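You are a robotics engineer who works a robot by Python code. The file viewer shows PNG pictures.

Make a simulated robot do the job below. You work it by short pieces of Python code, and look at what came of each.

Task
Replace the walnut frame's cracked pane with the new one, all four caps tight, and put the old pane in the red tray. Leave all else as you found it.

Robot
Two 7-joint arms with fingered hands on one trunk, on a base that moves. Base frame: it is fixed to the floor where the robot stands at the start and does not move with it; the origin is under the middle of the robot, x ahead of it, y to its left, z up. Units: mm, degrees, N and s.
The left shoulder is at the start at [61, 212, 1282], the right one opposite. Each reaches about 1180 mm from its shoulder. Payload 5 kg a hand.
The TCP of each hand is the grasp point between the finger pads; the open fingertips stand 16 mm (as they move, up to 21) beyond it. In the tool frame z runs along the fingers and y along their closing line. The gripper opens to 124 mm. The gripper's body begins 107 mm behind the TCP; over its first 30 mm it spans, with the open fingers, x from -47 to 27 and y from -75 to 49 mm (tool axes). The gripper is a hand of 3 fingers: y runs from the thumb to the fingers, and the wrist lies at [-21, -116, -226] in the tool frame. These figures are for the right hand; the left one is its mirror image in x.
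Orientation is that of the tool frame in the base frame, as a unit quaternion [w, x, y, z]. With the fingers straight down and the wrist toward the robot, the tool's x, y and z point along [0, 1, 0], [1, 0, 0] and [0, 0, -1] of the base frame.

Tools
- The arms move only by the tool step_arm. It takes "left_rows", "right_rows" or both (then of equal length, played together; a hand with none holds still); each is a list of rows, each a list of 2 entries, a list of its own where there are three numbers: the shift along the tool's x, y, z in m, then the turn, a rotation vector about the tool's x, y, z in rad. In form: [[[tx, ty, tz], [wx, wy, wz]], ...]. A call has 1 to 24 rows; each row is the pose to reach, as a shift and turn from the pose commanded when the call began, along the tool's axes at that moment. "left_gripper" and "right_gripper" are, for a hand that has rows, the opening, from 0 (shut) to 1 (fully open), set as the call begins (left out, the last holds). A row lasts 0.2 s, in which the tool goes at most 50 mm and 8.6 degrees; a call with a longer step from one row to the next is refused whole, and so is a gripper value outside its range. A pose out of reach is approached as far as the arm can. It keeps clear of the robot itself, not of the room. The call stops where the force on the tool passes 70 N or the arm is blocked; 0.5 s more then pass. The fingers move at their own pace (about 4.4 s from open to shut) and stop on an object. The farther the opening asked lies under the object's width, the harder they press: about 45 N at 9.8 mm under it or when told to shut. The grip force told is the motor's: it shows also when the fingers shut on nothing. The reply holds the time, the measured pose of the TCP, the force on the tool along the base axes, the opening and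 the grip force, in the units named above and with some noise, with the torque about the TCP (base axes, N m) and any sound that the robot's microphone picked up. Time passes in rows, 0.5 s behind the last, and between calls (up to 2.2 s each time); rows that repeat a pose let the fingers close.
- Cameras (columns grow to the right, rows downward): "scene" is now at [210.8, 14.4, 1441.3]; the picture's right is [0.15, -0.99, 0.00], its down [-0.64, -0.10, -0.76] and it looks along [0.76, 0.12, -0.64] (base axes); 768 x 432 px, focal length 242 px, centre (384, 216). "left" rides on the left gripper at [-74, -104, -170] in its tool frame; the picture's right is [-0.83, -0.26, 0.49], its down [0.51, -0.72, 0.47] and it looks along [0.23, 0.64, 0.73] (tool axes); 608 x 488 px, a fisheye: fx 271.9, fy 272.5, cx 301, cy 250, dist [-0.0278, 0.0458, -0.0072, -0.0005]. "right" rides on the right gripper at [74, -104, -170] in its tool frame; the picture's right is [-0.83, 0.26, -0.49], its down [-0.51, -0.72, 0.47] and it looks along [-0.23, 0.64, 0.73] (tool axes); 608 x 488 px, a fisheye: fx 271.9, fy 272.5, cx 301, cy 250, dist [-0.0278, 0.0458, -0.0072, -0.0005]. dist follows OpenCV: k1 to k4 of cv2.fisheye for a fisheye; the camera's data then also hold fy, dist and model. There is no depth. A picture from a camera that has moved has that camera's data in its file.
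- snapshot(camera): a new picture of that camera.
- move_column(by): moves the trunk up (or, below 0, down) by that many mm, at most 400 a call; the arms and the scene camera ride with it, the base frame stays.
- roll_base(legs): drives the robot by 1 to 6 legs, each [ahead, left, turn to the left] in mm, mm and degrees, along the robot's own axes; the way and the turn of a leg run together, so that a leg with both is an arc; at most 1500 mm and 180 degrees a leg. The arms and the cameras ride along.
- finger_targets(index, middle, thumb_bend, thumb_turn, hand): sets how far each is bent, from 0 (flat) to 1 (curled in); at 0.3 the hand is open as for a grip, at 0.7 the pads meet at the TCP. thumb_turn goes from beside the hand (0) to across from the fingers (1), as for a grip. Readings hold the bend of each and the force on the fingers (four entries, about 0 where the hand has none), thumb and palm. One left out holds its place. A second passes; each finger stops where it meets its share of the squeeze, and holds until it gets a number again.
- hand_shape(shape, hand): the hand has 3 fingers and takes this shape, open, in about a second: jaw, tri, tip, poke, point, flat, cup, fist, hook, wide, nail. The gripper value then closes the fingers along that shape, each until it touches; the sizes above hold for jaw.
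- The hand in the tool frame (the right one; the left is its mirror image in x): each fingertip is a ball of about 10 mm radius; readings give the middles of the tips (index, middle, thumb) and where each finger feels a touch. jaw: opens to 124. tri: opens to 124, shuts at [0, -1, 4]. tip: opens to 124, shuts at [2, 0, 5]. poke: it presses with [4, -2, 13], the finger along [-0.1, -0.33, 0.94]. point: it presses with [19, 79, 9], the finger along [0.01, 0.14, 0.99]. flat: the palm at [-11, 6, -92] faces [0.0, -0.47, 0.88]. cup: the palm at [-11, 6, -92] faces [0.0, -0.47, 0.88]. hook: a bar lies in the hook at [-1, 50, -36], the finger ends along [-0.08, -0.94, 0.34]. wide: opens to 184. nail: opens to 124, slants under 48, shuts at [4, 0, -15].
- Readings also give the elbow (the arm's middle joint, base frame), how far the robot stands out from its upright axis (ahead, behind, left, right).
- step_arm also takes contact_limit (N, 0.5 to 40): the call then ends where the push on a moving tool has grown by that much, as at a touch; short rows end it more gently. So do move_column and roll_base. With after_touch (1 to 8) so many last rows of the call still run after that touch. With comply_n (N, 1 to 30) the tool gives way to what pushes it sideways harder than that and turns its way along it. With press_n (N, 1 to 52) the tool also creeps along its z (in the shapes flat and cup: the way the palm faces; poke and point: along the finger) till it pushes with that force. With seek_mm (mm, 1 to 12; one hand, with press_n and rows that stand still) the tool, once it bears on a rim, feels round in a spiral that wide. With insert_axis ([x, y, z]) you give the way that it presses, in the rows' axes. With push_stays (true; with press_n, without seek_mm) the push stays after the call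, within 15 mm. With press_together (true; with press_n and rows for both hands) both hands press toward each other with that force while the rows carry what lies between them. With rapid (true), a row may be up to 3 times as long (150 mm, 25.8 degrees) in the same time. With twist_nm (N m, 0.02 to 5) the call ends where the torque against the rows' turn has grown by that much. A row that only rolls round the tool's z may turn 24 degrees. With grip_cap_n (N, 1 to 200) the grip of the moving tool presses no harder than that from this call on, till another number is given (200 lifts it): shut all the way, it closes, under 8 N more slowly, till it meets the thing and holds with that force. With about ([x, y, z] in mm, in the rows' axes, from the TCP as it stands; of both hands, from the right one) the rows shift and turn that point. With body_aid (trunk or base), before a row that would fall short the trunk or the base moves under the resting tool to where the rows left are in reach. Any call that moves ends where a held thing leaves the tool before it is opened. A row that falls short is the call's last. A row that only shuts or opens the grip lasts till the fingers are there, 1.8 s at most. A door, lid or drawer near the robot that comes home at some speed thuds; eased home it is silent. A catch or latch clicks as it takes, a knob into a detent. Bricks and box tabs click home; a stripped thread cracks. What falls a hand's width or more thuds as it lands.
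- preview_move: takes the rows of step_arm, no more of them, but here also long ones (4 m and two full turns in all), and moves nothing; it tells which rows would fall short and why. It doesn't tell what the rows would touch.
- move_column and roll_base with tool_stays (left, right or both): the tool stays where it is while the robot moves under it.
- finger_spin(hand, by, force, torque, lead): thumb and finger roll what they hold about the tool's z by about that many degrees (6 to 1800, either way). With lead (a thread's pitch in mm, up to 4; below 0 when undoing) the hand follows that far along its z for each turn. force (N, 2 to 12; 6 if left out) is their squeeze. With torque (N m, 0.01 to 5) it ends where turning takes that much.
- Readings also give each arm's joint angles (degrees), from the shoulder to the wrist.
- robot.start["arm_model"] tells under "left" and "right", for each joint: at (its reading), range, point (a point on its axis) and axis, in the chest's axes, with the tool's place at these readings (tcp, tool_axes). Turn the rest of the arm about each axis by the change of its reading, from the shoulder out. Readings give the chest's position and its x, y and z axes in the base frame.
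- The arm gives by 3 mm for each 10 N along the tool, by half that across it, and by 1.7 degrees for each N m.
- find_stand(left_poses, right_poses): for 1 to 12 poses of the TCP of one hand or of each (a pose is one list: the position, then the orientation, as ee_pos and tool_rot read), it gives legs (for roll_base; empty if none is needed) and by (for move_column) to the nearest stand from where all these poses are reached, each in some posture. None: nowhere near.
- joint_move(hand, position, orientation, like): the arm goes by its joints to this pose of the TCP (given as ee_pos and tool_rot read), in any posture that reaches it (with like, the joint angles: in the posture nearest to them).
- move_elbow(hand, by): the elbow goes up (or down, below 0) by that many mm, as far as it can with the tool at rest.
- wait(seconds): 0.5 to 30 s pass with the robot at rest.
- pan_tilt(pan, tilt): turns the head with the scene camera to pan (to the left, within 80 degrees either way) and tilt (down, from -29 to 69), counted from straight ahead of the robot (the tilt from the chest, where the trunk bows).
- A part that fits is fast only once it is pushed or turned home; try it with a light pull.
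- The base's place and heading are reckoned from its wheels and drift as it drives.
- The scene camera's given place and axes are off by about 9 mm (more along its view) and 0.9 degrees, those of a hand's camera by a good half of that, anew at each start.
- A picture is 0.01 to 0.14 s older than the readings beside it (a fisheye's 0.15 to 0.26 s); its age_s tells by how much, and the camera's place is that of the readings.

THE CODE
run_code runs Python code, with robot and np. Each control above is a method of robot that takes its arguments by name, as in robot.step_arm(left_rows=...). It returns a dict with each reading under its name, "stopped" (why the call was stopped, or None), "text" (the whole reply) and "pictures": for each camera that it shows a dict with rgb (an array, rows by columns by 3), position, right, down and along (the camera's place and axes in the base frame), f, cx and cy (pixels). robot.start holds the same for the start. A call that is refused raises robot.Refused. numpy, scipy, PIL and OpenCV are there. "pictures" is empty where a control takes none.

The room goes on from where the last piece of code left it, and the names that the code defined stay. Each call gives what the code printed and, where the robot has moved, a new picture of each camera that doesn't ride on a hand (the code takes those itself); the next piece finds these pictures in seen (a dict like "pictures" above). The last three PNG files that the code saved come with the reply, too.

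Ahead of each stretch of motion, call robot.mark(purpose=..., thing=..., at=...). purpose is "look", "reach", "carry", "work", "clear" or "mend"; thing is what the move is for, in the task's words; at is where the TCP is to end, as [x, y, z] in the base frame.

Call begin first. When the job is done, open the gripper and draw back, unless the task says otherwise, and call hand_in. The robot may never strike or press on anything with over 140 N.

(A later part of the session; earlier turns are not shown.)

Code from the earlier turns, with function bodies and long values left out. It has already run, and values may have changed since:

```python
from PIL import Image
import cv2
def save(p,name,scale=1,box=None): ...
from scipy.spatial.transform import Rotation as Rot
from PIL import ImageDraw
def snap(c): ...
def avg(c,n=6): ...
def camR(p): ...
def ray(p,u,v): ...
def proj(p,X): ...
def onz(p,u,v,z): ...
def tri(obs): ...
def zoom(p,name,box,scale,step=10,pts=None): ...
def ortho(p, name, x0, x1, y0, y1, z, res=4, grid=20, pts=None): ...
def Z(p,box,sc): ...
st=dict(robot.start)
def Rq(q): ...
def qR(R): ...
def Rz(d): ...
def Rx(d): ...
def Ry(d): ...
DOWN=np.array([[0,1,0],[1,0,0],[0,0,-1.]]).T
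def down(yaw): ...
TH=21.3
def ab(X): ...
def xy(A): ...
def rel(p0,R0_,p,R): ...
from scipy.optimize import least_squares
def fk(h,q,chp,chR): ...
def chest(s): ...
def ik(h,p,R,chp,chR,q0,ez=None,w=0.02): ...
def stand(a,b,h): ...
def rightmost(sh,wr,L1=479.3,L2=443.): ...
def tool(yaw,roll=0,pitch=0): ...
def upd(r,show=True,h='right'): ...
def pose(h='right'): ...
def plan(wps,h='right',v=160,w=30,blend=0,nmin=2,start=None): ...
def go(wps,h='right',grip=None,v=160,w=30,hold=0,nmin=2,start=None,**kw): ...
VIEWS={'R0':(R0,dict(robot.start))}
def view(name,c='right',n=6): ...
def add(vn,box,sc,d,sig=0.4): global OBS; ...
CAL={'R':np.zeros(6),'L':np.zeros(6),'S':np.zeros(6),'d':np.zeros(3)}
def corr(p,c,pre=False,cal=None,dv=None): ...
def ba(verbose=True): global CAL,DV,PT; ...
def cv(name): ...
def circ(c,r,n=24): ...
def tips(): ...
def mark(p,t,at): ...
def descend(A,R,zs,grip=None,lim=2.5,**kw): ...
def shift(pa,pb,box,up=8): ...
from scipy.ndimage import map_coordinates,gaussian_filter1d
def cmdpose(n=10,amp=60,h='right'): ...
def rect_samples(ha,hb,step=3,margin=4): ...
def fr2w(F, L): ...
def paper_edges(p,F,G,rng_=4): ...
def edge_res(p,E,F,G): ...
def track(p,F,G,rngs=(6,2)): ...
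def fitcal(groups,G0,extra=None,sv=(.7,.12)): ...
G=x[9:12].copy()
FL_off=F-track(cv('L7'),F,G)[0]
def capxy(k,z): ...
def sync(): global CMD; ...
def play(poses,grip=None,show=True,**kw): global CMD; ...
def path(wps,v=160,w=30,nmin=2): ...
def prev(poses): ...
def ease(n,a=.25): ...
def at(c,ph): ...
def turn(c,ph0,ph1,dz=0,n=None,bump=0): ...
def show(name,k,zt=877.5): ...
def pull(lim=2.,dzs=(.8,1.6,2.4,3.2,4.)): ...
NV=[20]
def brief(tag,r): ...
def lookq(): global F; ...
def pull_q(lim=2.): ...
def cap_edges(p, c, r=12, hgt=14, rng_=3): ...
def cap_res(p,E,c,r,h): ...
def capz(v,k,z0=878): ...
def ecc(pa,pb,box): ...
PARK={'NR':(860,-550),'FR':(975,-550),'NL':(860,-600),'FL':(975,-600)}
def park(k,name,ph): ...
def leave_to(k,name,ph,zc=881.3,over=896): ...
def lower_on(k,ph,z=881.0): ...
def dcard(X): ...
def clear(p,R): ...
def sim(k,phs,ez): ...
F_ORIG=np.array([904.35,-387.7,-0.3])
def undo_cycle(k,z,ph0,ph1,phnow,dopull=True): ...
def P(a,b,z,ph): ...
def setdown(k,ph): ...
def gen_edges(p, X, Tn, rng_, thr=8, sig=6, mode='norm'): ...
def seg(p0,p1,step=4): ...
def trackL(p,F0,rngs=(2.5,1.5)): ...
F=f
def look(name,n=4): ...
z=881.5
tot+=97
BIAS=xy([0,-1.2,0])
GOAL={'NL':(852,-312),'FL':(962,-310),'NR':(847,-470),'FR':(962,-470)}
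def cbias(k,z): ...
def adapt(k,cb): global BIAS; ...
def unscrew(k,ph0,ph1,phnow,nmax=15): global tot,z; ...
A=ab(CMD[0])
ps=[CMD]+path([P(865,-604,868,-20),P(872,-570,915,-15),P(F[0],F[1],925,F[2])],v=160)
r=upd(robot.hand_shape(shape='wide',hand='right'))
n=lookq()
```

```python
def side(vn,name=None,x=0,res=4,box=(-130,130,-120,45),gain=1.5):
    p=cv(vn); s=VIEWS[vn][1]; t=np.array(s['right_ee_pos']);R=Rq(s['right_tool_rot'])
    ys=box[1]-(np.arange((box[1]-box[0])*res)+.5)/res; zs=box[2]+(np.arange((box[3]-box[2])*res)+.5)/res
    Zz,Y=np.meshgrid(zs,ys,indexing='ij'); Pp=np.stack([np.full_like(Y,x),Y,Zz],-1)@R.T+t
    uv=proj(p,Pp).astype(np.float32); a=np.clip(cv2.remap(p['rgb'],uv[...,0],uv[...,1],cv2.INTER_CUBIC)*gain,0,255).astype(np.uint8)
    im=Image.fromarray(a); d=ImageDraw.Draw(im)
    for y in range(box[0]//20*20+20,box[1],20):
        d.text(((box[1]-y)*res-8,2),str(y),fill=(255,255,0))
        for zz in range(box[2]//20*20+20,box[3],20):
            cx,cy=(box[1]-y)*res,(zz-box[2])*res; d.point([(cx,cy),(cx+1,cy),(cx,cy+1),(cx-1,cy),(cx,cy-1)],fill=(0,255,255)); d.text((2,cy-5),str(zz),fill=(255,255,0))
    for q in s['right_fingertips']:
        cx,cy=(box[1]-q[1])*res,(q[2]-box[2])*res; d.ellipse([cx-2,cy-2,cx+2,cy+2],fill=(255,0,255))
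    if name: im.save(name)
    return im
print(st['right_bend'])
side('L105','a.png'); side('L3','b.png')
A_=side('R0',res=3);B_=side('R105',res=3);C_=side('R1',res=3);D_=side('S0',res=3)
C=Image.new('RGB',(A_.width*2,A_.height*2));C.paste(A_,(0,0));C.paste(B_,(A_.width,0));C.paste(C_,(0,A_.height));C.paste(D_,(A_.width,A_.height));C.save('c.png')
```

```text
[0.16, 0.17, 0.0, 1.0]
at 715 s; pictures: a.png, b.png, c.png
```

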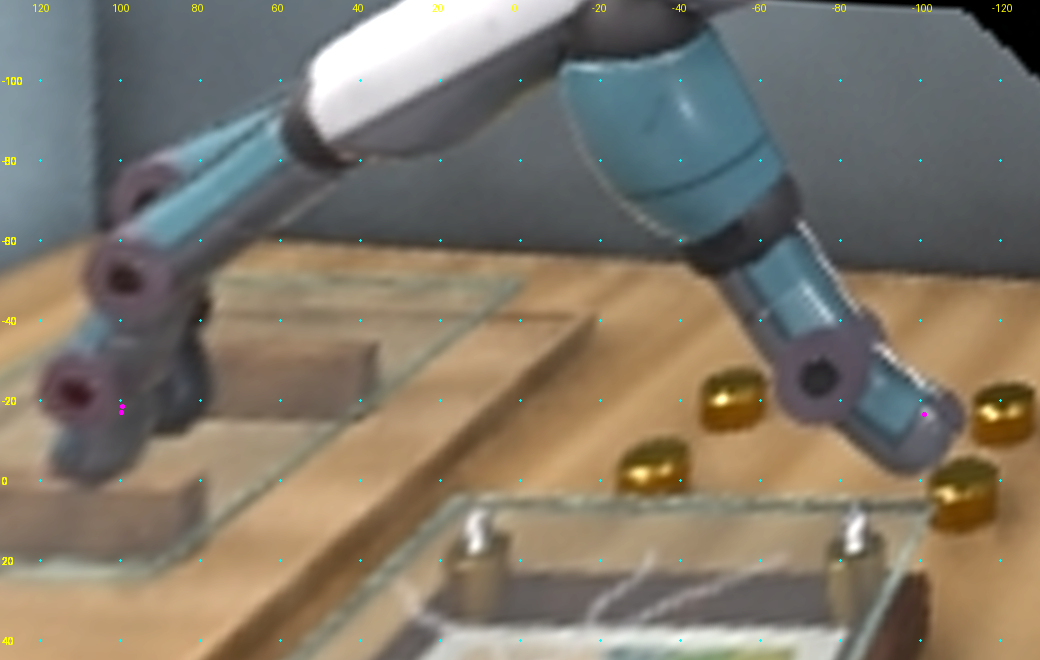

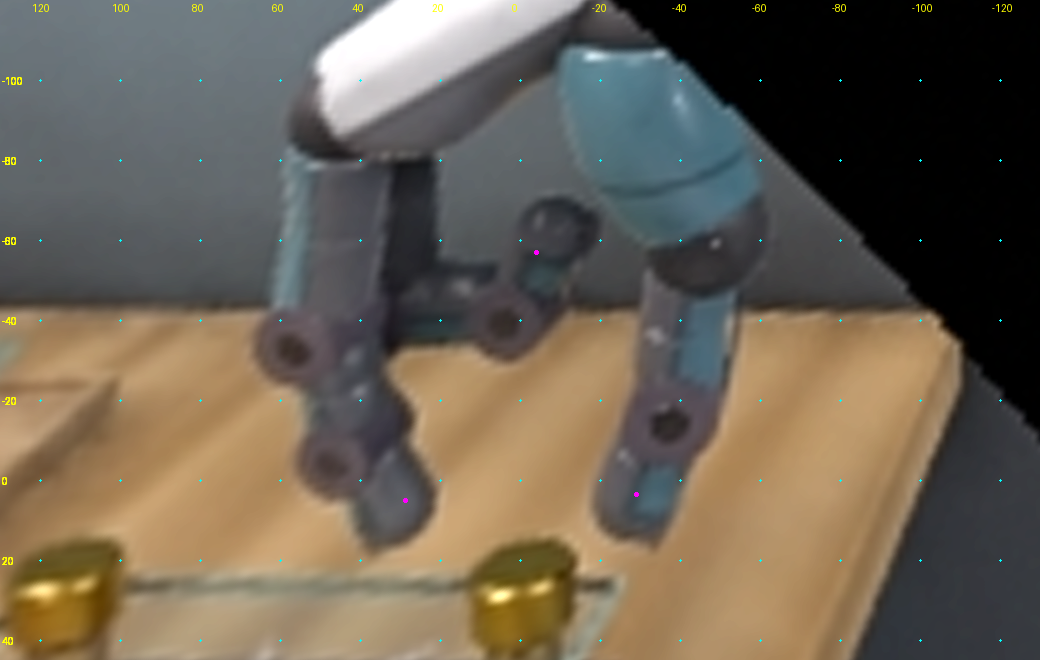

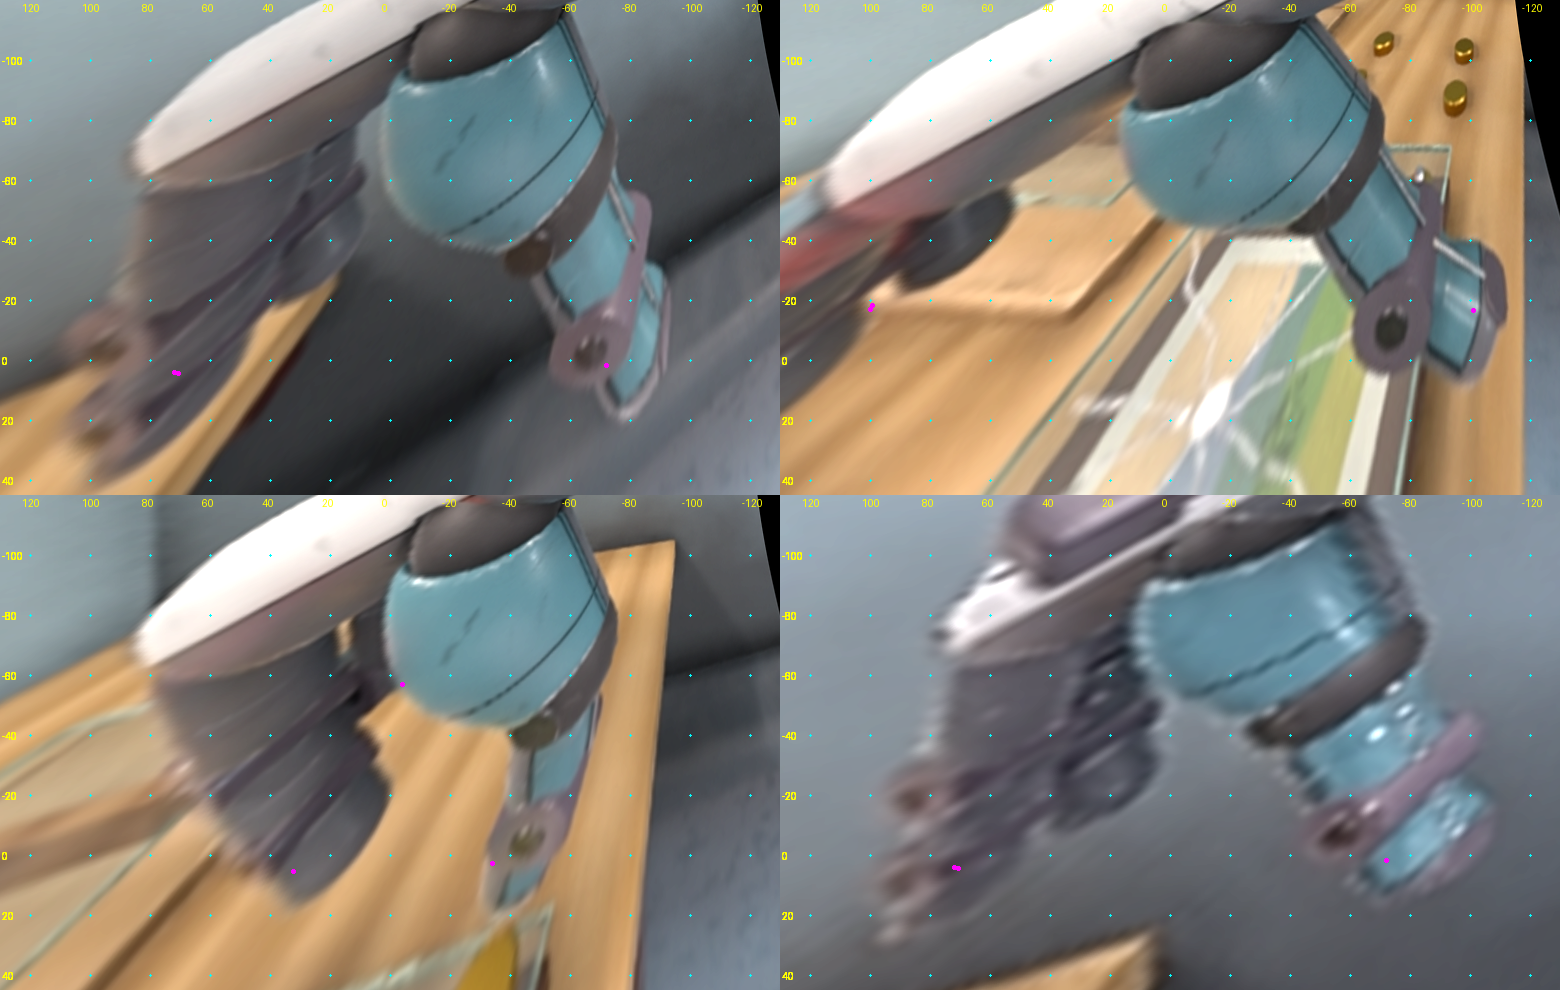

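```python
r=upd(robot.finger_targets(hand='right',thumb_bend=0.2)); print(st['right_bend'],st['right_shape'])
n=lookq(); side('L'+n,'a.png')
```

```text
stopped: None | t 716.0 | ab [ 909.2 -373.9  925.6] ypr [27.5  0.5  0. ] F [0.8, 0.3, -0.1] T [0.02, 0.0, 0.04] w 172.0 g 0.0 ff [0.0, 0.1, 0.1, 0.0, 0.0, 0.0]
   tips [[8.9, 101.2, -19.0], [-15.1, 102.5, -16.9], [-14.0, -83.5, -4.7]] q [56.9, 104.6, -61.5, 128.2, -131.5, 33.3, -123.9] elbow [ 469. -615. 1368.]
   extra {'left_mean force': [-0.11, 0.15, -0.31], 'right_mean force': [-0.1, 0.08, -0.06]}
[0.15, 0.16, 0.19, 1.0] fingers
106 frame R [ 911.31 -375.3     6.04] 118 0.08  L [ 908.16 -372.8     6.19] 180 0.12
at 716 s; pictures: scene, a.png
```

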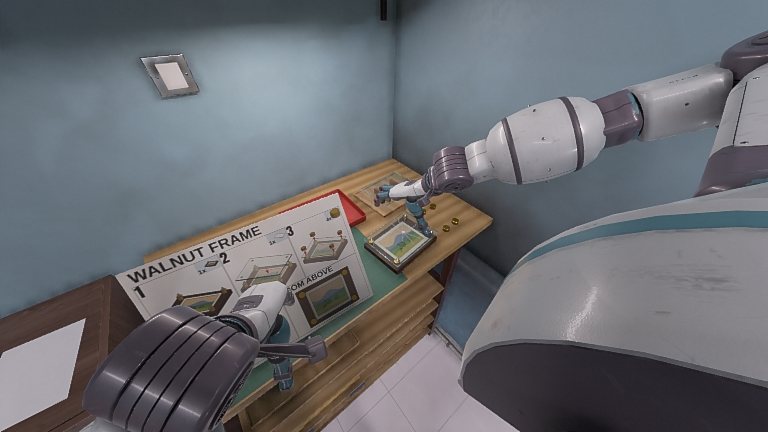

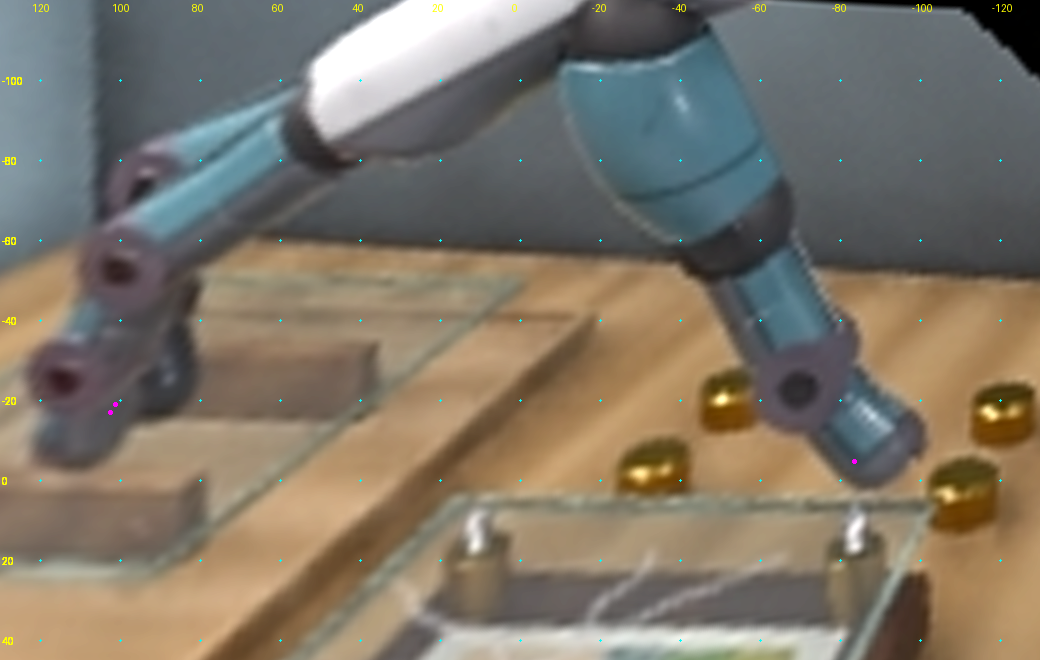

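```python
HA,HB=75.,100.
def pane_segs(step=4):
    S=[seg((-HA,HB,0),(HA,HB,0),step),seg((HA,HB,0),(HA,-HB,0),step),seg((HA,-HB,0),(-HA,-HB,0),step),seg((-HA,-HB,0),(-HA,HB,0),step)]
    return np.concatenate(S),np.concatenate([np.full(len(s),i) for i,s in enumerate(S)])
PS,PID=pane_segs()
def pR(Q): return Rz(TH+Q[3])@Rx(Q[4])@Ry(Q[5])
def pane2w(Q,L): return np.asarray(L,float)@pR(Q).T+xy(Q[:3])   # Q=(a,b,z,yaw,roll,pitch)
def ridge(p,Q,rng_):
    X=pane2w(Q,PS[:,:3]); uv=proj(p,X); tg=proj(p,pane2w(Q,PS[:,:3]+PS[:,3:]))-uv; tg/=np.linalg.norm(tg,axis=1)[:,None]; n=np.c_[-tg[:,1],tg[:,0]]
    im=p['rgb'].astype(float); ts=np.arange(-rng_-4,rng_+4.01,.1); out=[]
    for i in range(len(X)):
        if not(10<uv[i,0]<im.shape[1]-10 and 10<uv[i,1]<im.shape[0]-10): continue
        pr=np.stack([np.mean([map_coordinates(im[...,ch],[uv[i,1]+ts*n[i,1]+k*tg[i,1],uv[i,0]+ts*n[i,0]+k*tg[i,0]],order=1) for k in(-1.5,-.5,.5,1.5)],0) for ch in range(3)])
        c=pr[1]-pr[0]; green=c[0]>8 and c[-1]>5
        s=pr[1] if green else c
        d=-gaussian_filter1d(s-s.mean(),11,order=2)*100; j=40+np.argmax(d[40:-40])
        if j in(40,len(ts)-41) or d[j]<(4 if green else 2) or c[j]<-12: continue
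        if abs(s[j-35]-s[j+35])>.8*(s[j]-min(s[j-35],s[j+35])): continue
        out.append([i,*(uv[i]+ts[j]*n[i]),*n[i],green])
    return np.array(out).reshape(-1,6)
def pane_res(p,E,Q): return ((proj(p,pane2w(Q,PS[E[:,0].astype(int),:3]))-E[:,1:3])*E[:,3:5]).sum(1)
def fit_pane(cams,Q0,sd=(20,20,20,10,10,10),rngs=(5,2),verbose=True):
    Q=np.array(Q0,float)
    for rg in rngs:
        Es=[ridge(p,Q,rg) for p in cams]
        s=least_squares(lambda q:np.concatenate([pane_res(p,E,q) for p,E in zip(cams,Es)]+[np.tile((q-Q0)/sd*.2,25)]),Q,loss='cauchy',f_scale=.4 if rg<3 else 1.5); Q=s.x
    if verbose:
        for p,E in zip(cams,Es):
            r_=pane_res(p,E,Q); ii=PID[E[:,0].astype(int)]
            print('    edges',[(int((ii==j).sum()),round(float(np.median(r_[ii==j])),2) if (ii==j).any() else None) for j in range(4)],'mad',round(float(np.median(np.abs(r_))),2) if len(r_) else None)
    return Q,Es
def cvL(name):
    # left camera, moved into the right camera's world
    p=dict(cv(name)); p['position']=p['position']+xy([FL_off[0],FL_off[1],0]); return p
print('FL_off',FL_off)
for v in ['R2','R3','R7','R42','R68','R105','R106']:
    fr=track(cv(v),np.array({'R2':F_ORIG,'R3':F_ORIG,'R7':F_ORIG,'R42':[908.4,-390.9,2.8],'R68':[915,-392,6.6]}.get(v,F)),G)[0]
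    Q,_=fit_pane([cv(v)],[fr[0],fr[1],862,fr[2],0,0],sd=(20,20,20,10,.01,.01)); print(v,Q-[fr[0],fr[1],0,fr[2],0,0])
for v,f in [('L3',F_ORIG),('L42',[908.44,-390.86,2.91]),('L105',F),('L106',F)]:
    f=trackL(cvL(v),np.array(f))[0]
    Q,_=fit_pane([cvL(v)],[f[0],f[1],862,f[2],0,0],sd=(20,20,.01,10,.01,.01),rngs=(3,1.5)); print(v,Q-[f[0],f[1],0,f[2],0,0])
```

```text
FL_off [-1.98  2.32  0.02]
    edges [(0, None), (37, 0.01), (28, -0.01), (49, -0.0)] mad 0.02
R2 [  1.31  -0.26 858.84   0.04   0.     0.  ]
    edges [(26, 0.06), (36, -0.09), (6, 0.64), (47, -0.02)] mad 0.07
R3 [  0.71   0.92 860.76   0.02   0.     0.  ]
    edges [(8, 1.13), (44, -0.05), (28, 0.02), (30, -0.03)] mad 0.05
R7 [ -0.27  -0.34 860.18   0.01  -0.    -0.  ]
    edges [(24, -0.03), (35, 0.01), (0, None), (46, 0.01)] mad 0.05
R42 [  0.78   1.6  860.47  -0.01   0.    -0.  ]
    edges [(21, 0.3), (38, -0.34), (27, 0.19), (46, -0.15)] mad 0.24
R68 [  0.34   0.28 860.22   0.01   0.     0.  ]
    edges [(3, 0.47), (41, -0.06), (11, 0.08), (39, -0.02)] mad 0.07
R105 [  1.14  -1.77 859.38  -0.29   0.     0.  ]
    edges [(3, 0.41), (40, -0.06), (13, 0.08), (41, -0.02)] mad 0.07
R106 [  1.1   -1.73 859.45  -0.29   0.     0.  ]
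    edges [(37, -0.06), (34, -0.43), (23, -0.27), (50, -0.14)] mad 0.16
L3 [ -0.16   0.83 862.    -0.11   0.     0.  ]
    edges [(37, -0.08), (35, -0.45), (19, -0.3), (47, -0.13)] mad 0.2
L42 [ -0.13   0.71 862.    -0.13   0.     0.  ]
    edges [(34, -0.17), (48, -0.45), (31, -0.52), (35, -0.28)] mad 0.39
L105 [ -0.52  -0.36 862.    -0.68   0.     0.  ]
    edges [(36, -0.15), (48, -0.4), (32, -0.6), (36, -0.32)] mad 0.39
L106 [ -0.55  -0.49 862.    -0.68   0.     0.  ]
at 716 s; pictures: none, as the robot has not moved
```

```python
FLv={}; f=np.array([904.1,-388.3,-.1])
for n in [7,8,9,10,11]+list(range(21,107)):
    if 'L%d'%n in VIEWS and 'R%d'%n in VIEWS:
        f=trackL(cvL('L%d'%n),f)[0]; FLv[n]=f.copy()
sel=[7,9,10,21,22,27,30,35,39,42,44,47,54,59,66,68,69,70,71,72,75,80,85,87,105]
EDG2={n:track(cv('R%d'%n),FLv[n],G)[1] for n in sel}
def fun(x):
    cal=dict(CAL);cal['R']=x[:6]; Gx=np.r_[G[:2],x[9]]; dv=x[10:].reshape(-1,6); r=[]
    for i,n in enumerate(sel):
        r.append(edge_res(corr(VIEWS['R%d'%n][0],'R',False,cal,dv[i]),EDG2[n],FLv[n]+x[6:9],Gx)/.4)
    return np.concatenate(r+[(x[:6]-CAL['R'])/[1.5,1.5,1.5,.15,.15,.15],[(x[9]-842)/1.5],(dv/[1,1,1,.25,.25,.25]).ravel()])
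s=least_squares(fun,np.r_[CAL['R'],0,0,0,G[2],np.zeros(6*len(sel))],loss='soft_l1')
print(CAL['R'],'->',s.x[:10])
for i,n in enumerate(sel):
    p=VIEWS['R%d'%n][0]; cal=dict(CAL);cal['R']=s.x[:6]; dv=s.x[10:].reshape(-1,6)[i]
    a_=corr(p,'R',False,cal); b_=corr(p,'R',False,cal,dv); t=np.array(VIEWS['R%d'%n][1]['right_ee_pos'])
    print(n,dv,'tcp err',ab(b_['position']+camR(b_).T@camR(a_)@(t-a_['position'])-t))
xcal=s.x[:10]
```

```text
[-2.3   1.36 -6.24 -0.15  0.35 -0.65] -> [ -2.95   0.78  -6.72  -0.27   0.49  -0.62   0.42  -0.28  -0.13 841.72]
7 [ 0.05 -0.19  0.6  -0.03  0.01 -0.06] tcp err [-0.2  -0.46 -0.32]
9 [-0.35 -0.96  0.55 -0.01 -0.14 -0.05] tcp err [ 1.02 -0.8  -0.39]
10 [ 0.49  0.36 -0.29 -0.01  0.06  0.02] tcp err [-0.16 -0.75  0.39]
21 [ 0.07 -0.34 -0.22 -0.02  0.04  0.03] tcp err [0.08 0.05 0.4 ]
22 [-0.29  0.91 -0.02  0.39 -0.14 -0.23] tcp err [ 0.65 -0.63 -0.26]
27 [ 0.41 -0.56  1.    0.05 -0.05 -0.1 ] tcp err [ 1.28  0.13 -0.28]
30 [-0.84  1.53 -0.02  0.14 -0.06 -0.56] tcp err [ 0.24  0.75 -0.83]
35 [ 1.51 -0.01  0.04 -0.02  0.03 -0.07] tcp err [ 0.69 -1.32  0.8 ]
39 [-0.81  0.78 -0.64  0.08 -0.12 -0.03] tcp err [ 1.28  0.56 -0.44]
42 [-0.11 -0.12  1.06  0.02  0.05 -0.1 ] tcp err [ 0.91 -0.1  -0.61]
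44 [ 0.74 -0.02 -0.19 -0.07 -0.06  0.01] tcp err [-0.12 -0.51  0.29]
47 [-0.55 -0.48 -0.26  0.04 -0.08 -0.24] tcp err [ 0.83 -0.51  0.14]
54 [-0.25 -0.81 -0.03 -0.33  0.29  0.81] tcp err [-0.45 -0.44  0.11]
59 [ 0.74  0.56  0.2   0.03 -0.12  0.08] tcp err [-0.41  0.3  -0.28]
66 [-0.06  0.29 -0.66 -0.05 -0.08  0.01] tcp err [-0.92  0.09  0.09]
68 [ 0.36 -0.01 -0.39 -0.02 -0.03  0.03] tcp err [-0.23 -0.19  0.38]
69 [0.6  0.22 0.42 0.14 0.03 0.16] tcp err [ 0.58 -0.6   0.05]
70 [-0.13  0.12  0.05 -0.37  0.38  1.09] tcp err [ 0.85 -1.49 -0.34]
71 [ 0.85  0.03  0.93  0.35 -0.05  0.01] tcp err [ 1.78 -0.57  0.05]
72 [ 0.02 -0.14  0.53 -0.13  0.31  0.05] tcp err [1.25 0.22 0.13]
75 [-0.32 -0.8  -0.24 -0.35  0.41  0.38] tcp err [ 0.93 -0.53  0.6 ]
80 [-0.31  0.05 -0.74 -0.18  0.17  0.03] tcp err [ 0.42 -1.02  0.47]
85 [-1.01 -1.18  0.47 -0.04  0.05  0.05] tcp err [-1.12  0.79 -0.25]
87 [ 0.25  0.18 -1.09  0.04  0.11 -0.17] tcp err [-0.61  0.21  1.17]
105 [-1.25  0.39 -1.78 -0.01 -0.26  0.03] tcp err [-2.25  1.82 -0.02]
at 716 s; pictures: none, as the robot has not moved
```

```python
PC=np.array([-1.5,20.2,-8.75]); RG=Rx(-3)@Ry(8.2)@DOWN
def gpose(Q,da=0,dz=0,db=0):
    R=pR(Q)@RG; return (pane2w(Q,[da,db,dz])-R@PC,R)
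Qold=np.array([F[0]+.8,F[1]-1.6,861,F[2]-.4,0,0])
mark('reach','cracked pane',gpose(Qold)[0])
ps=path([gpose(Qold,7,30),gpose(Qold,7,0)],v=60,w=12); print(prev(ps),ab(ps[-1][0]))
play(ps+[ps[-1]],contact_limit=4)
def tool_pane(n,Q0):
    p=cv('R'+n); Q,Es=fit_pane([p],Q0,sd=(20,20,20,10,1,1)); t,R=pose()
    print('pane',Q,'centre in tool',R.T@(xy(Q[:3])-t),'tips in pane frame',[(pR(Q).T@(x-xy(Q[:3]))).round(1) for x in tips()]); return Q
n=lookq(); Q=tool_pane(n,Qold)
save(VIEWS['R'+n][0],'r.png',2); zoom(cvL('L'+n),'l.png',(350,30,530,170),7,pts=tips())
```

```text
every row is in reach [ 894.67 -374.65  855.15]
stopped: None | t 719.6 | ab [ 893.4 -374.1  856. ] ypr [26.7 -2.7  8.1] F [-0.8, -0.5, 0.1] T [0.03, 0.01, -0.04] w 168.1 g 0.1 ff [0.0, 0.0, 0.0, 0.0, 0.0, 0.0]
   tips [[8.9, 101.2, -19.0], [-15.1, 102.5, -16.9], [-21.7, -77.9, -4.3]] q [52.3, 97.8, -60.5, 125.0, -131.8, 41.5, -126.0] elbow [ 502. -617. 1322.]
   extra {"right joints allow a turn about the tool's z of": [330.0, -20.0]}
107 frame R [ 909.18 -376.49    6.16] 95 0.1  L [ 908.2  -373.05    6.1 ] 171 0.12
    edges [(4, 0.03), (35, -0.01), (16, 0.01), (38, -0.0)] mad 0.08
pane [ 909.89 -378.03  861.03    5.88    0.13    0.22] centre in tool [-5.68 15.18 -6.96] tips in pane frame [array([87. , 13.8, -0.5]), array([ 87.8, -10.3,  -1.6]), array([-92.7, -14.7,  10.8])]
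at 720 s; pictures: scene, r.png, l.png
```

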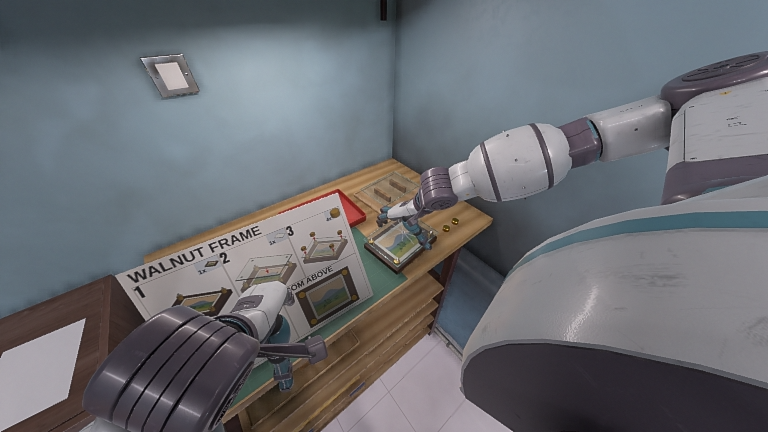

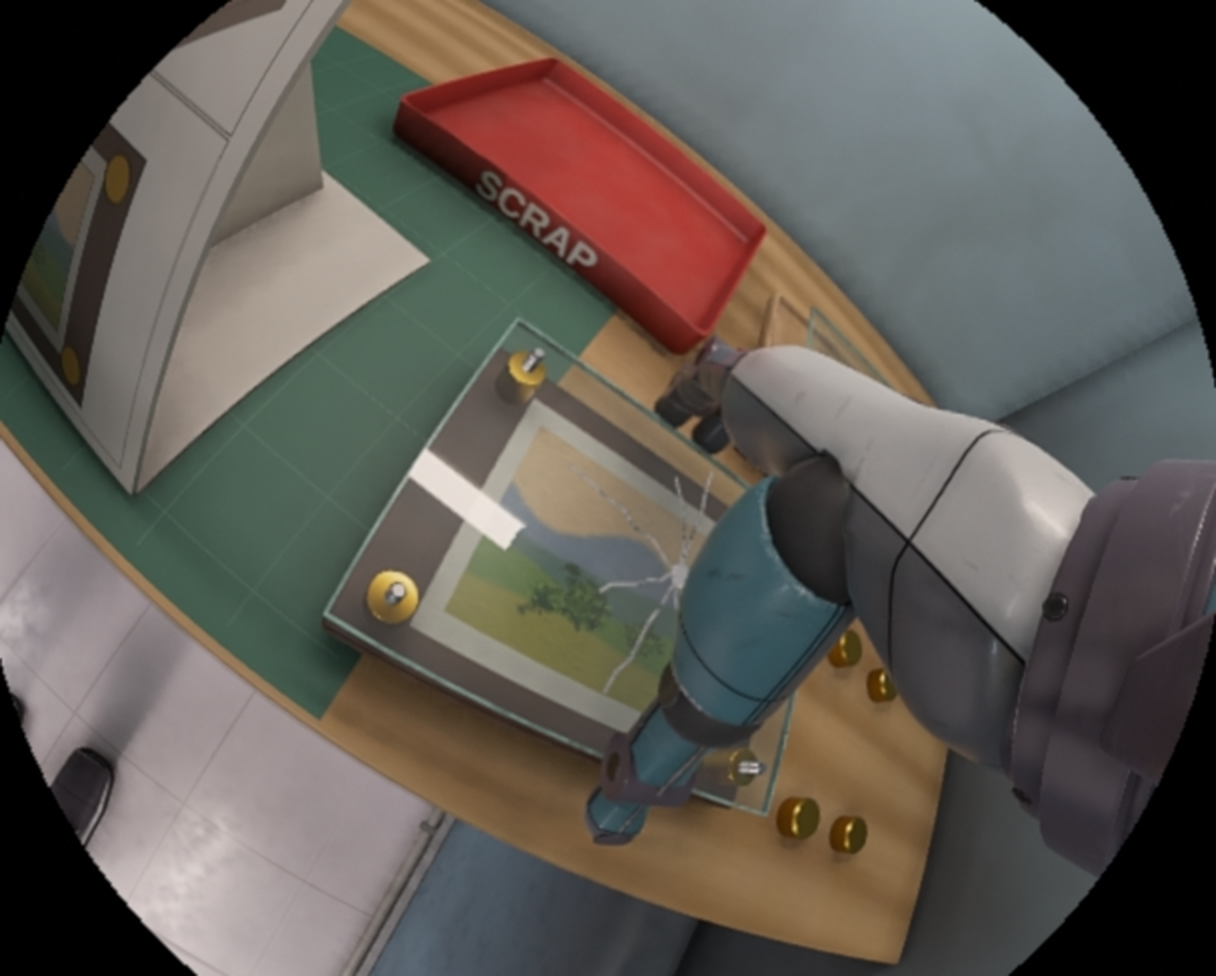

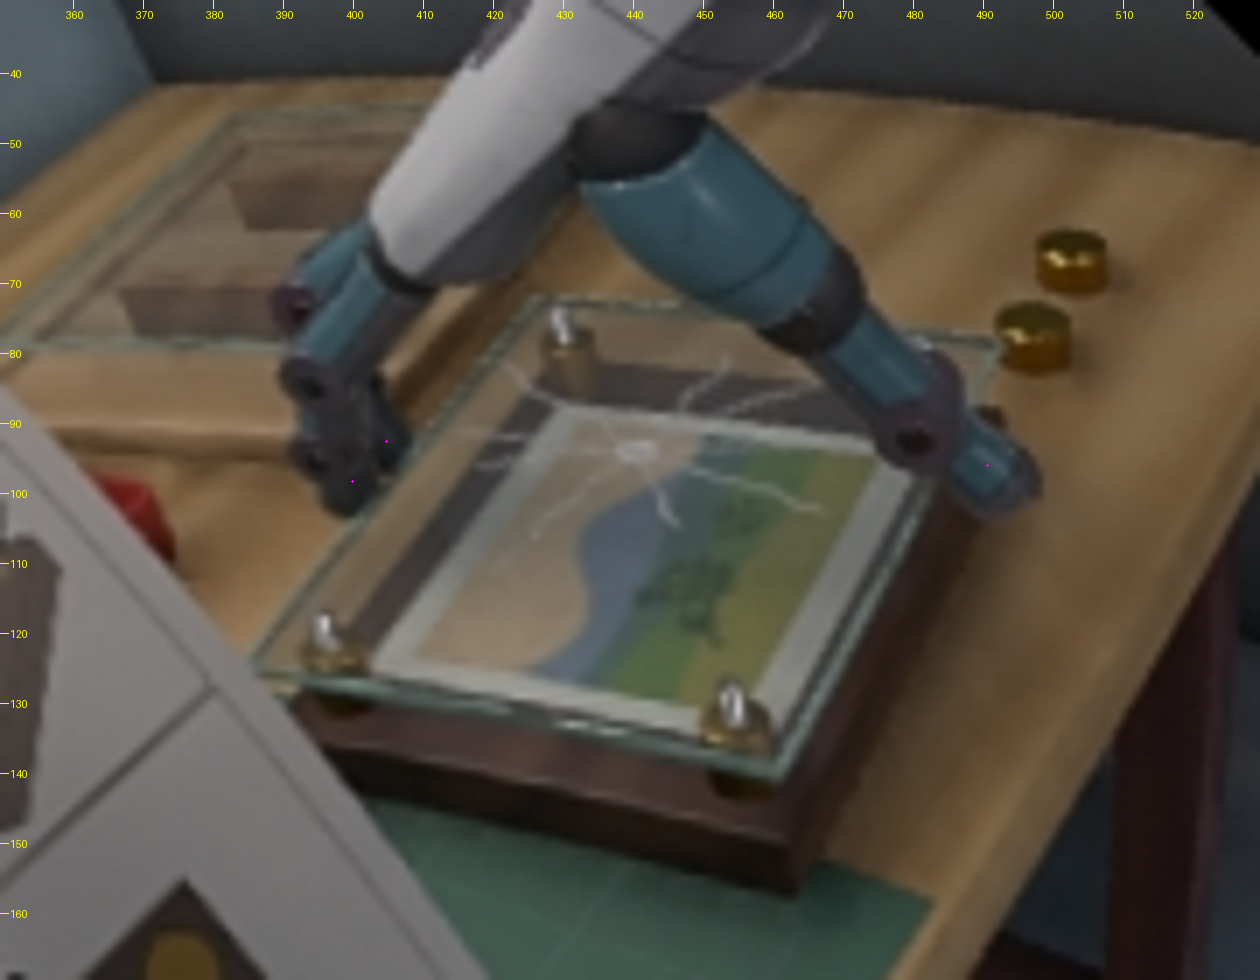

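```python
ps=path([gpose(Qold,2,-1,-2.5)],v=12)
play(ps,contact_limit=2)
r=upd(robot.finger_targets(hand='right',thumb_bend=0.3,thumb_turn=0.97)); print(st['right_bend'])
n=lookq(); Q=tool_pane(n,Q)
save(VIEWS['R'+n][0],'r.png',2); zoom(cvL('L'+n),'l.png',(350,30,530,170),7,pts=tips())
```

```text
stopped: None | t 720.9 | ab [ 889.3 -378.   855.5] ypr [26.7 -2.7  8.1] F [-0.2, 0.1, -0.1] T [0.03, -0.01, 0.05] w 168.5 g 0.1 ff [0.5, 0.1, 0.0, 0.0, 0.0, 0.0]
   tips [[8.9, 101.2, -19.0], [-15.1, 102.5, -16.9], [-21.7, -77.9, -4.3]] q [52.0, 98.4, -61.0, 125.1, -132.2, 40.6, -125.7] elbow [ 503. -621. 1324.]
   extra {'right_touch': [[9.6, 92.4, -22.7], None, None], "right joints allow a turn about the tool's z of": [330.0, -20.0]}
stopped: None | t 722.1 | ab [ 889.3 -377.8  855.5] ypr [26.7 -2.7  8.1] F [0.2, 0.1, 0.6] T [-0.02, -0.01, 0.01] w 159.1 g 0.2 ff [0.3, 0.1, 0.0, 0.0, 0.0, 0.1]
   tips [[8.9, 101.2, -19.0], [-15.1, 102.5, -16.9], [-12.8, -69.5, 0.6]] q [52.0, 98.4, -61.0, 125.1, -132.2, 40.6, -125.7] elbow [ 503. -621. 1324.]
   extra {'left_mean force': [0.1, -0.12, -0.02], 'right_mean force': [0.57, 0.62, 0.09], 'right_touch': [[8.7, 91.5, -21.5], None, None]}
[0.14, 0.16, 0.31, 1.0]
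108 frame R [ 909.8  -375.71    6.02] 99 0.2  L [ 908.16 -373.03    5.99] 164 0.18
    edges [(4, 0.04), (34, -0.02), (16, 0.03), (40, -0.0)] mad 0.06
pane [ 909.96 -377.43  860.      5.77    0.34    0.34] centre in tool [-1.72 19.79 -7.27] tips in pane frame [array([82.3, 10. ,  0.1]), array([ 83.2, -14. ,  -0.8]), array([-89.6, -10.2,   4.8])]
at 722 s; pictures: scene, r.png, l.png
```

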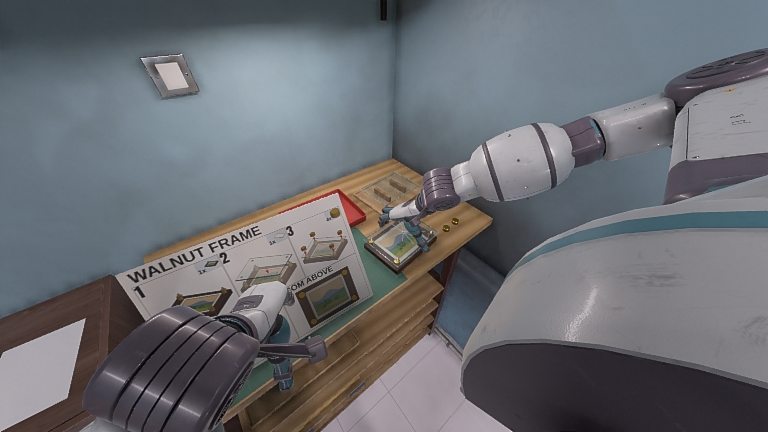

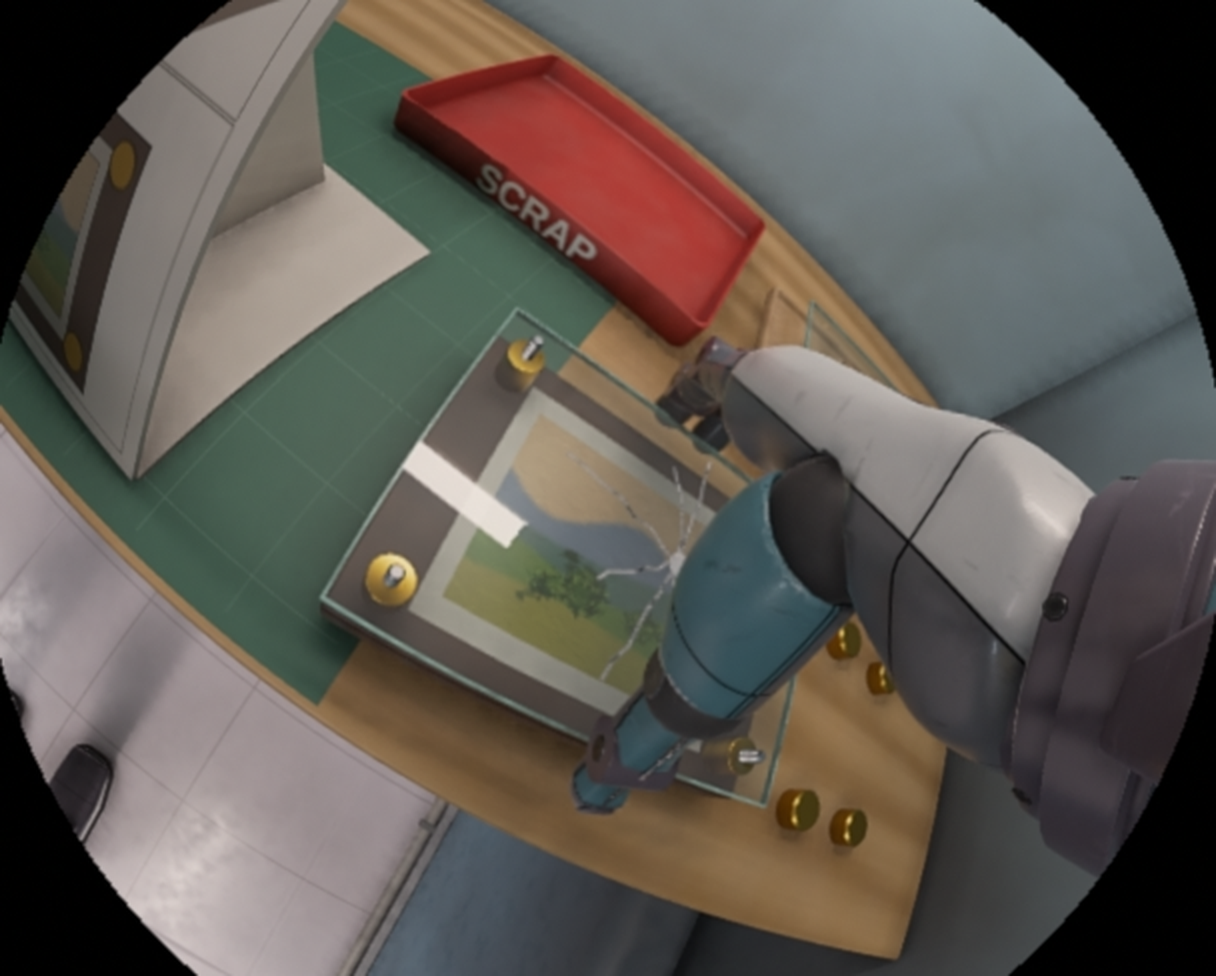

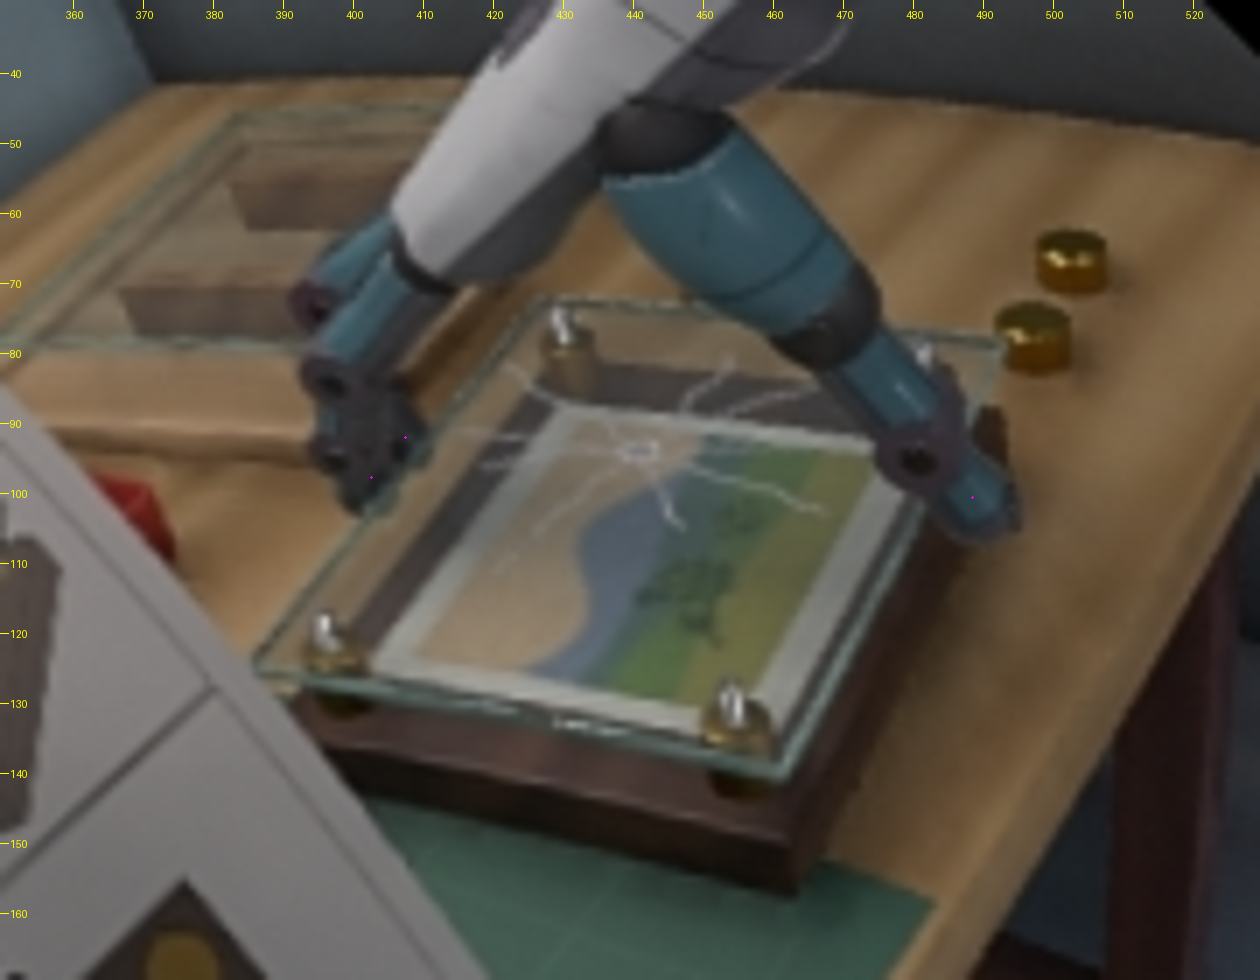

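```python
p,R=CMD; piv=p+R@[-3,93,-20]; D=Rot.from_rotvec(pR(Qold)[:,1]*np.radians(-1.2)).as_matrix()
play(path([(piv+D@(p-piv),D@R)],v=10,w=3,nmin=3))
r=upd(robot.finger_targets(hand='right',thumb_bend=0.32,thumb_turn=0.97-max(0,(-2-st['right_fingertips'][2][0]))/170)); print(st['right_bend'])
n=lookq(); Q=tool_pane(n,Q)
zoom(cvL('L'+n),'l.png',(350,30,530,170),7,pts=tips())
```

```text
stopped: None | t 723.2 | ab [ 888.1 -378.   854.6] ypr [26.7 -2.6  7.3] F [0.8, -0.4, -0.7] T [0.04, 0.01, 0.01] w 160.5 g 0.2 ff [0.2, 0.0, 0.0, 0.0, 0.1, 0.0]
   tips [[8.9, 101.2, -19.0], [-15.1, 102.5, -16.9], [1.4, -72.8, 1.7]] q [52.0, 98.5, -61.4, 125.3, -133.7, 40.0, -124.5] elbow [ 501. -624. 1324.]
   extra {"right joints allow a turn about the tool's z of": [330.0, -20.0]}
stopped: None | t 724.5 | ab [ 888.  -378.   854.6] ypr [26.7 -2.6  7.3] F [-0.1, -0.3, -0.4] T [0.02, 0.0, -0.03] w 158.5 g 0.0 ff [0.2, 0.0, 0.0, 0.0, 0.0, 0.0]
   tips [[8.9, 101.2, -19.0], [-15.1, 102.5, -16.9], [6.3, -71.5, 3.4]] q [52.0, 98.5, -61.4, 125.3, -133.7, 40.0, -124.5] elbow [ 501. -624. 1324.]
   extra {'left_mean force': [0.19, 0.03, 0.08], 'right_mean force': [0.33, -0.01, -0.03]}
[0.14, 0.16, 0.33, 0.96]
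109 frame R [ 911.48 -375.89    5.92] 98 0.1  L [ 908.11 -372.94    6.17] 154 0.17
    edges [(4, 0.05), (33, 0.01), (19, -0.0), (40, -0.0)] mad 0.08
pane [ 911.19 -377.54  861.21    5.69    0.27    0.32] centre in tool [-2.06 22.15 -9.41] tips in pane frame [array([79.7, 10.5, -0.6]), array([ 80.6, -13.6,  -1.6]), array([-94.5,   8.8,  -1.8])]
at 724 s; pictures: scene, l.png
```

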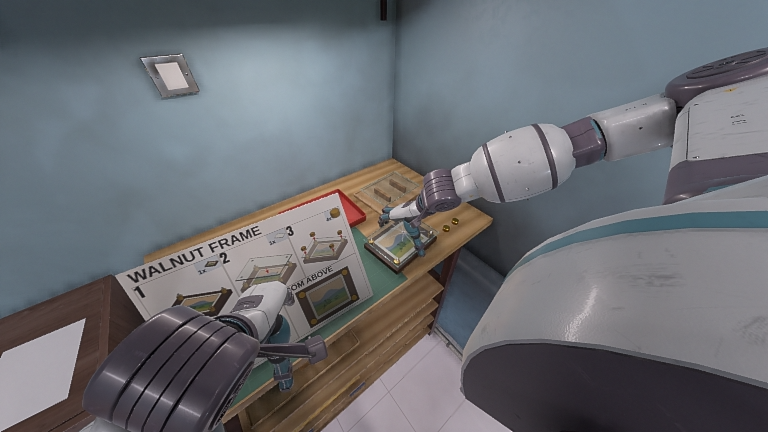

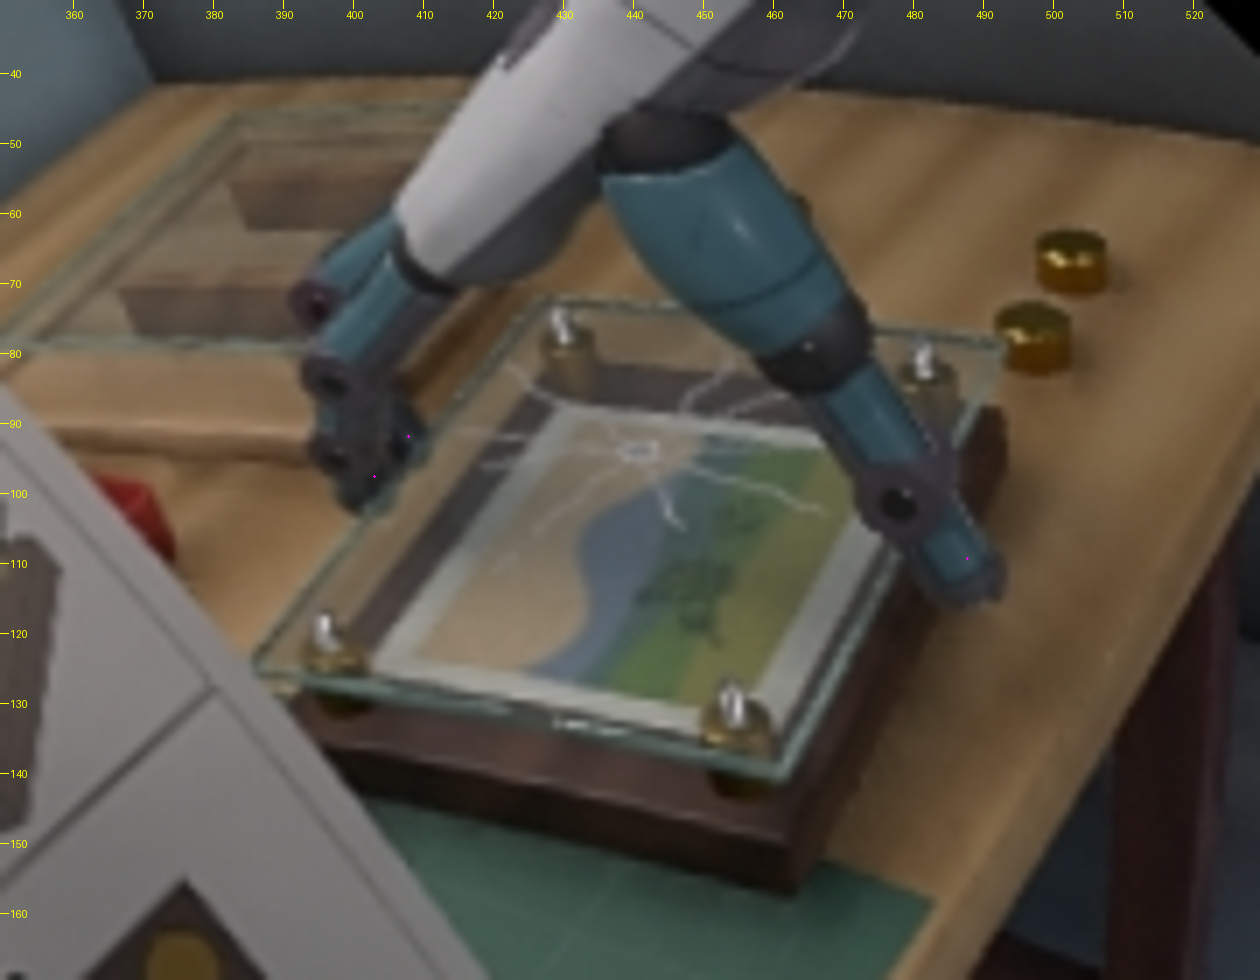

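```python
r=upd(robot.finger_targets(hand='right',thumb_bend=0.46,thumb_turn=1.0)); print(st['right_bend'])
n=lookq(); Q=tool_pane(n,Q)
zoom(cvL('L'+n),'l.png',(350,30,530,170),7,pts=tips())
```

```text
stopped: None | t 725.8 | ab [ 888.  -378.   854.6] ypr [26.7 -2.6  7.3] F [-0.1, 0.3, 0.4] T [0.02, 0.0, -0.02] w 162.2 g 0.2 ff [0.2, 0.0, 0.1, 0.0, 0.1, 0.0]
   tips [[8.9, 101.2, -19.0], [-15.1, 102.5, -16.9], [-2.3, -73.5, 1.4]] q [52.0, 98.5, -61.4, 125.3, -133.7, 40.0, -124.5] elbow [ 501. -624. 1324.]
   extra {'left_mean force': [-0.01, 0.1, -0.19], 'right_mean force': [-0.09, 0.34, -0.17]}
[0.14, 0.16, 0.27, 0.99]
110 frame R [ 911.52 -375.92    5.92] 97 0.11  L [ 908.18 -372.98    6.21] 166 0.2
    edges [(4, 0.04), (36, 0.01), (17, 0.01), (39, 0.0)] mad 0.06
pane [ 911.23 -377.53  861.23    5.7     0.28    0.35] centre in tool [-2.05 22.19 -9.43] tips in pane frame [array([79.6, 10.5, -0.6]), array([ 80.6, -13.6,  -1.6]), array([-96.3,   0.3,   0.8])]
at 726 s; pictures: scene, l.png
```

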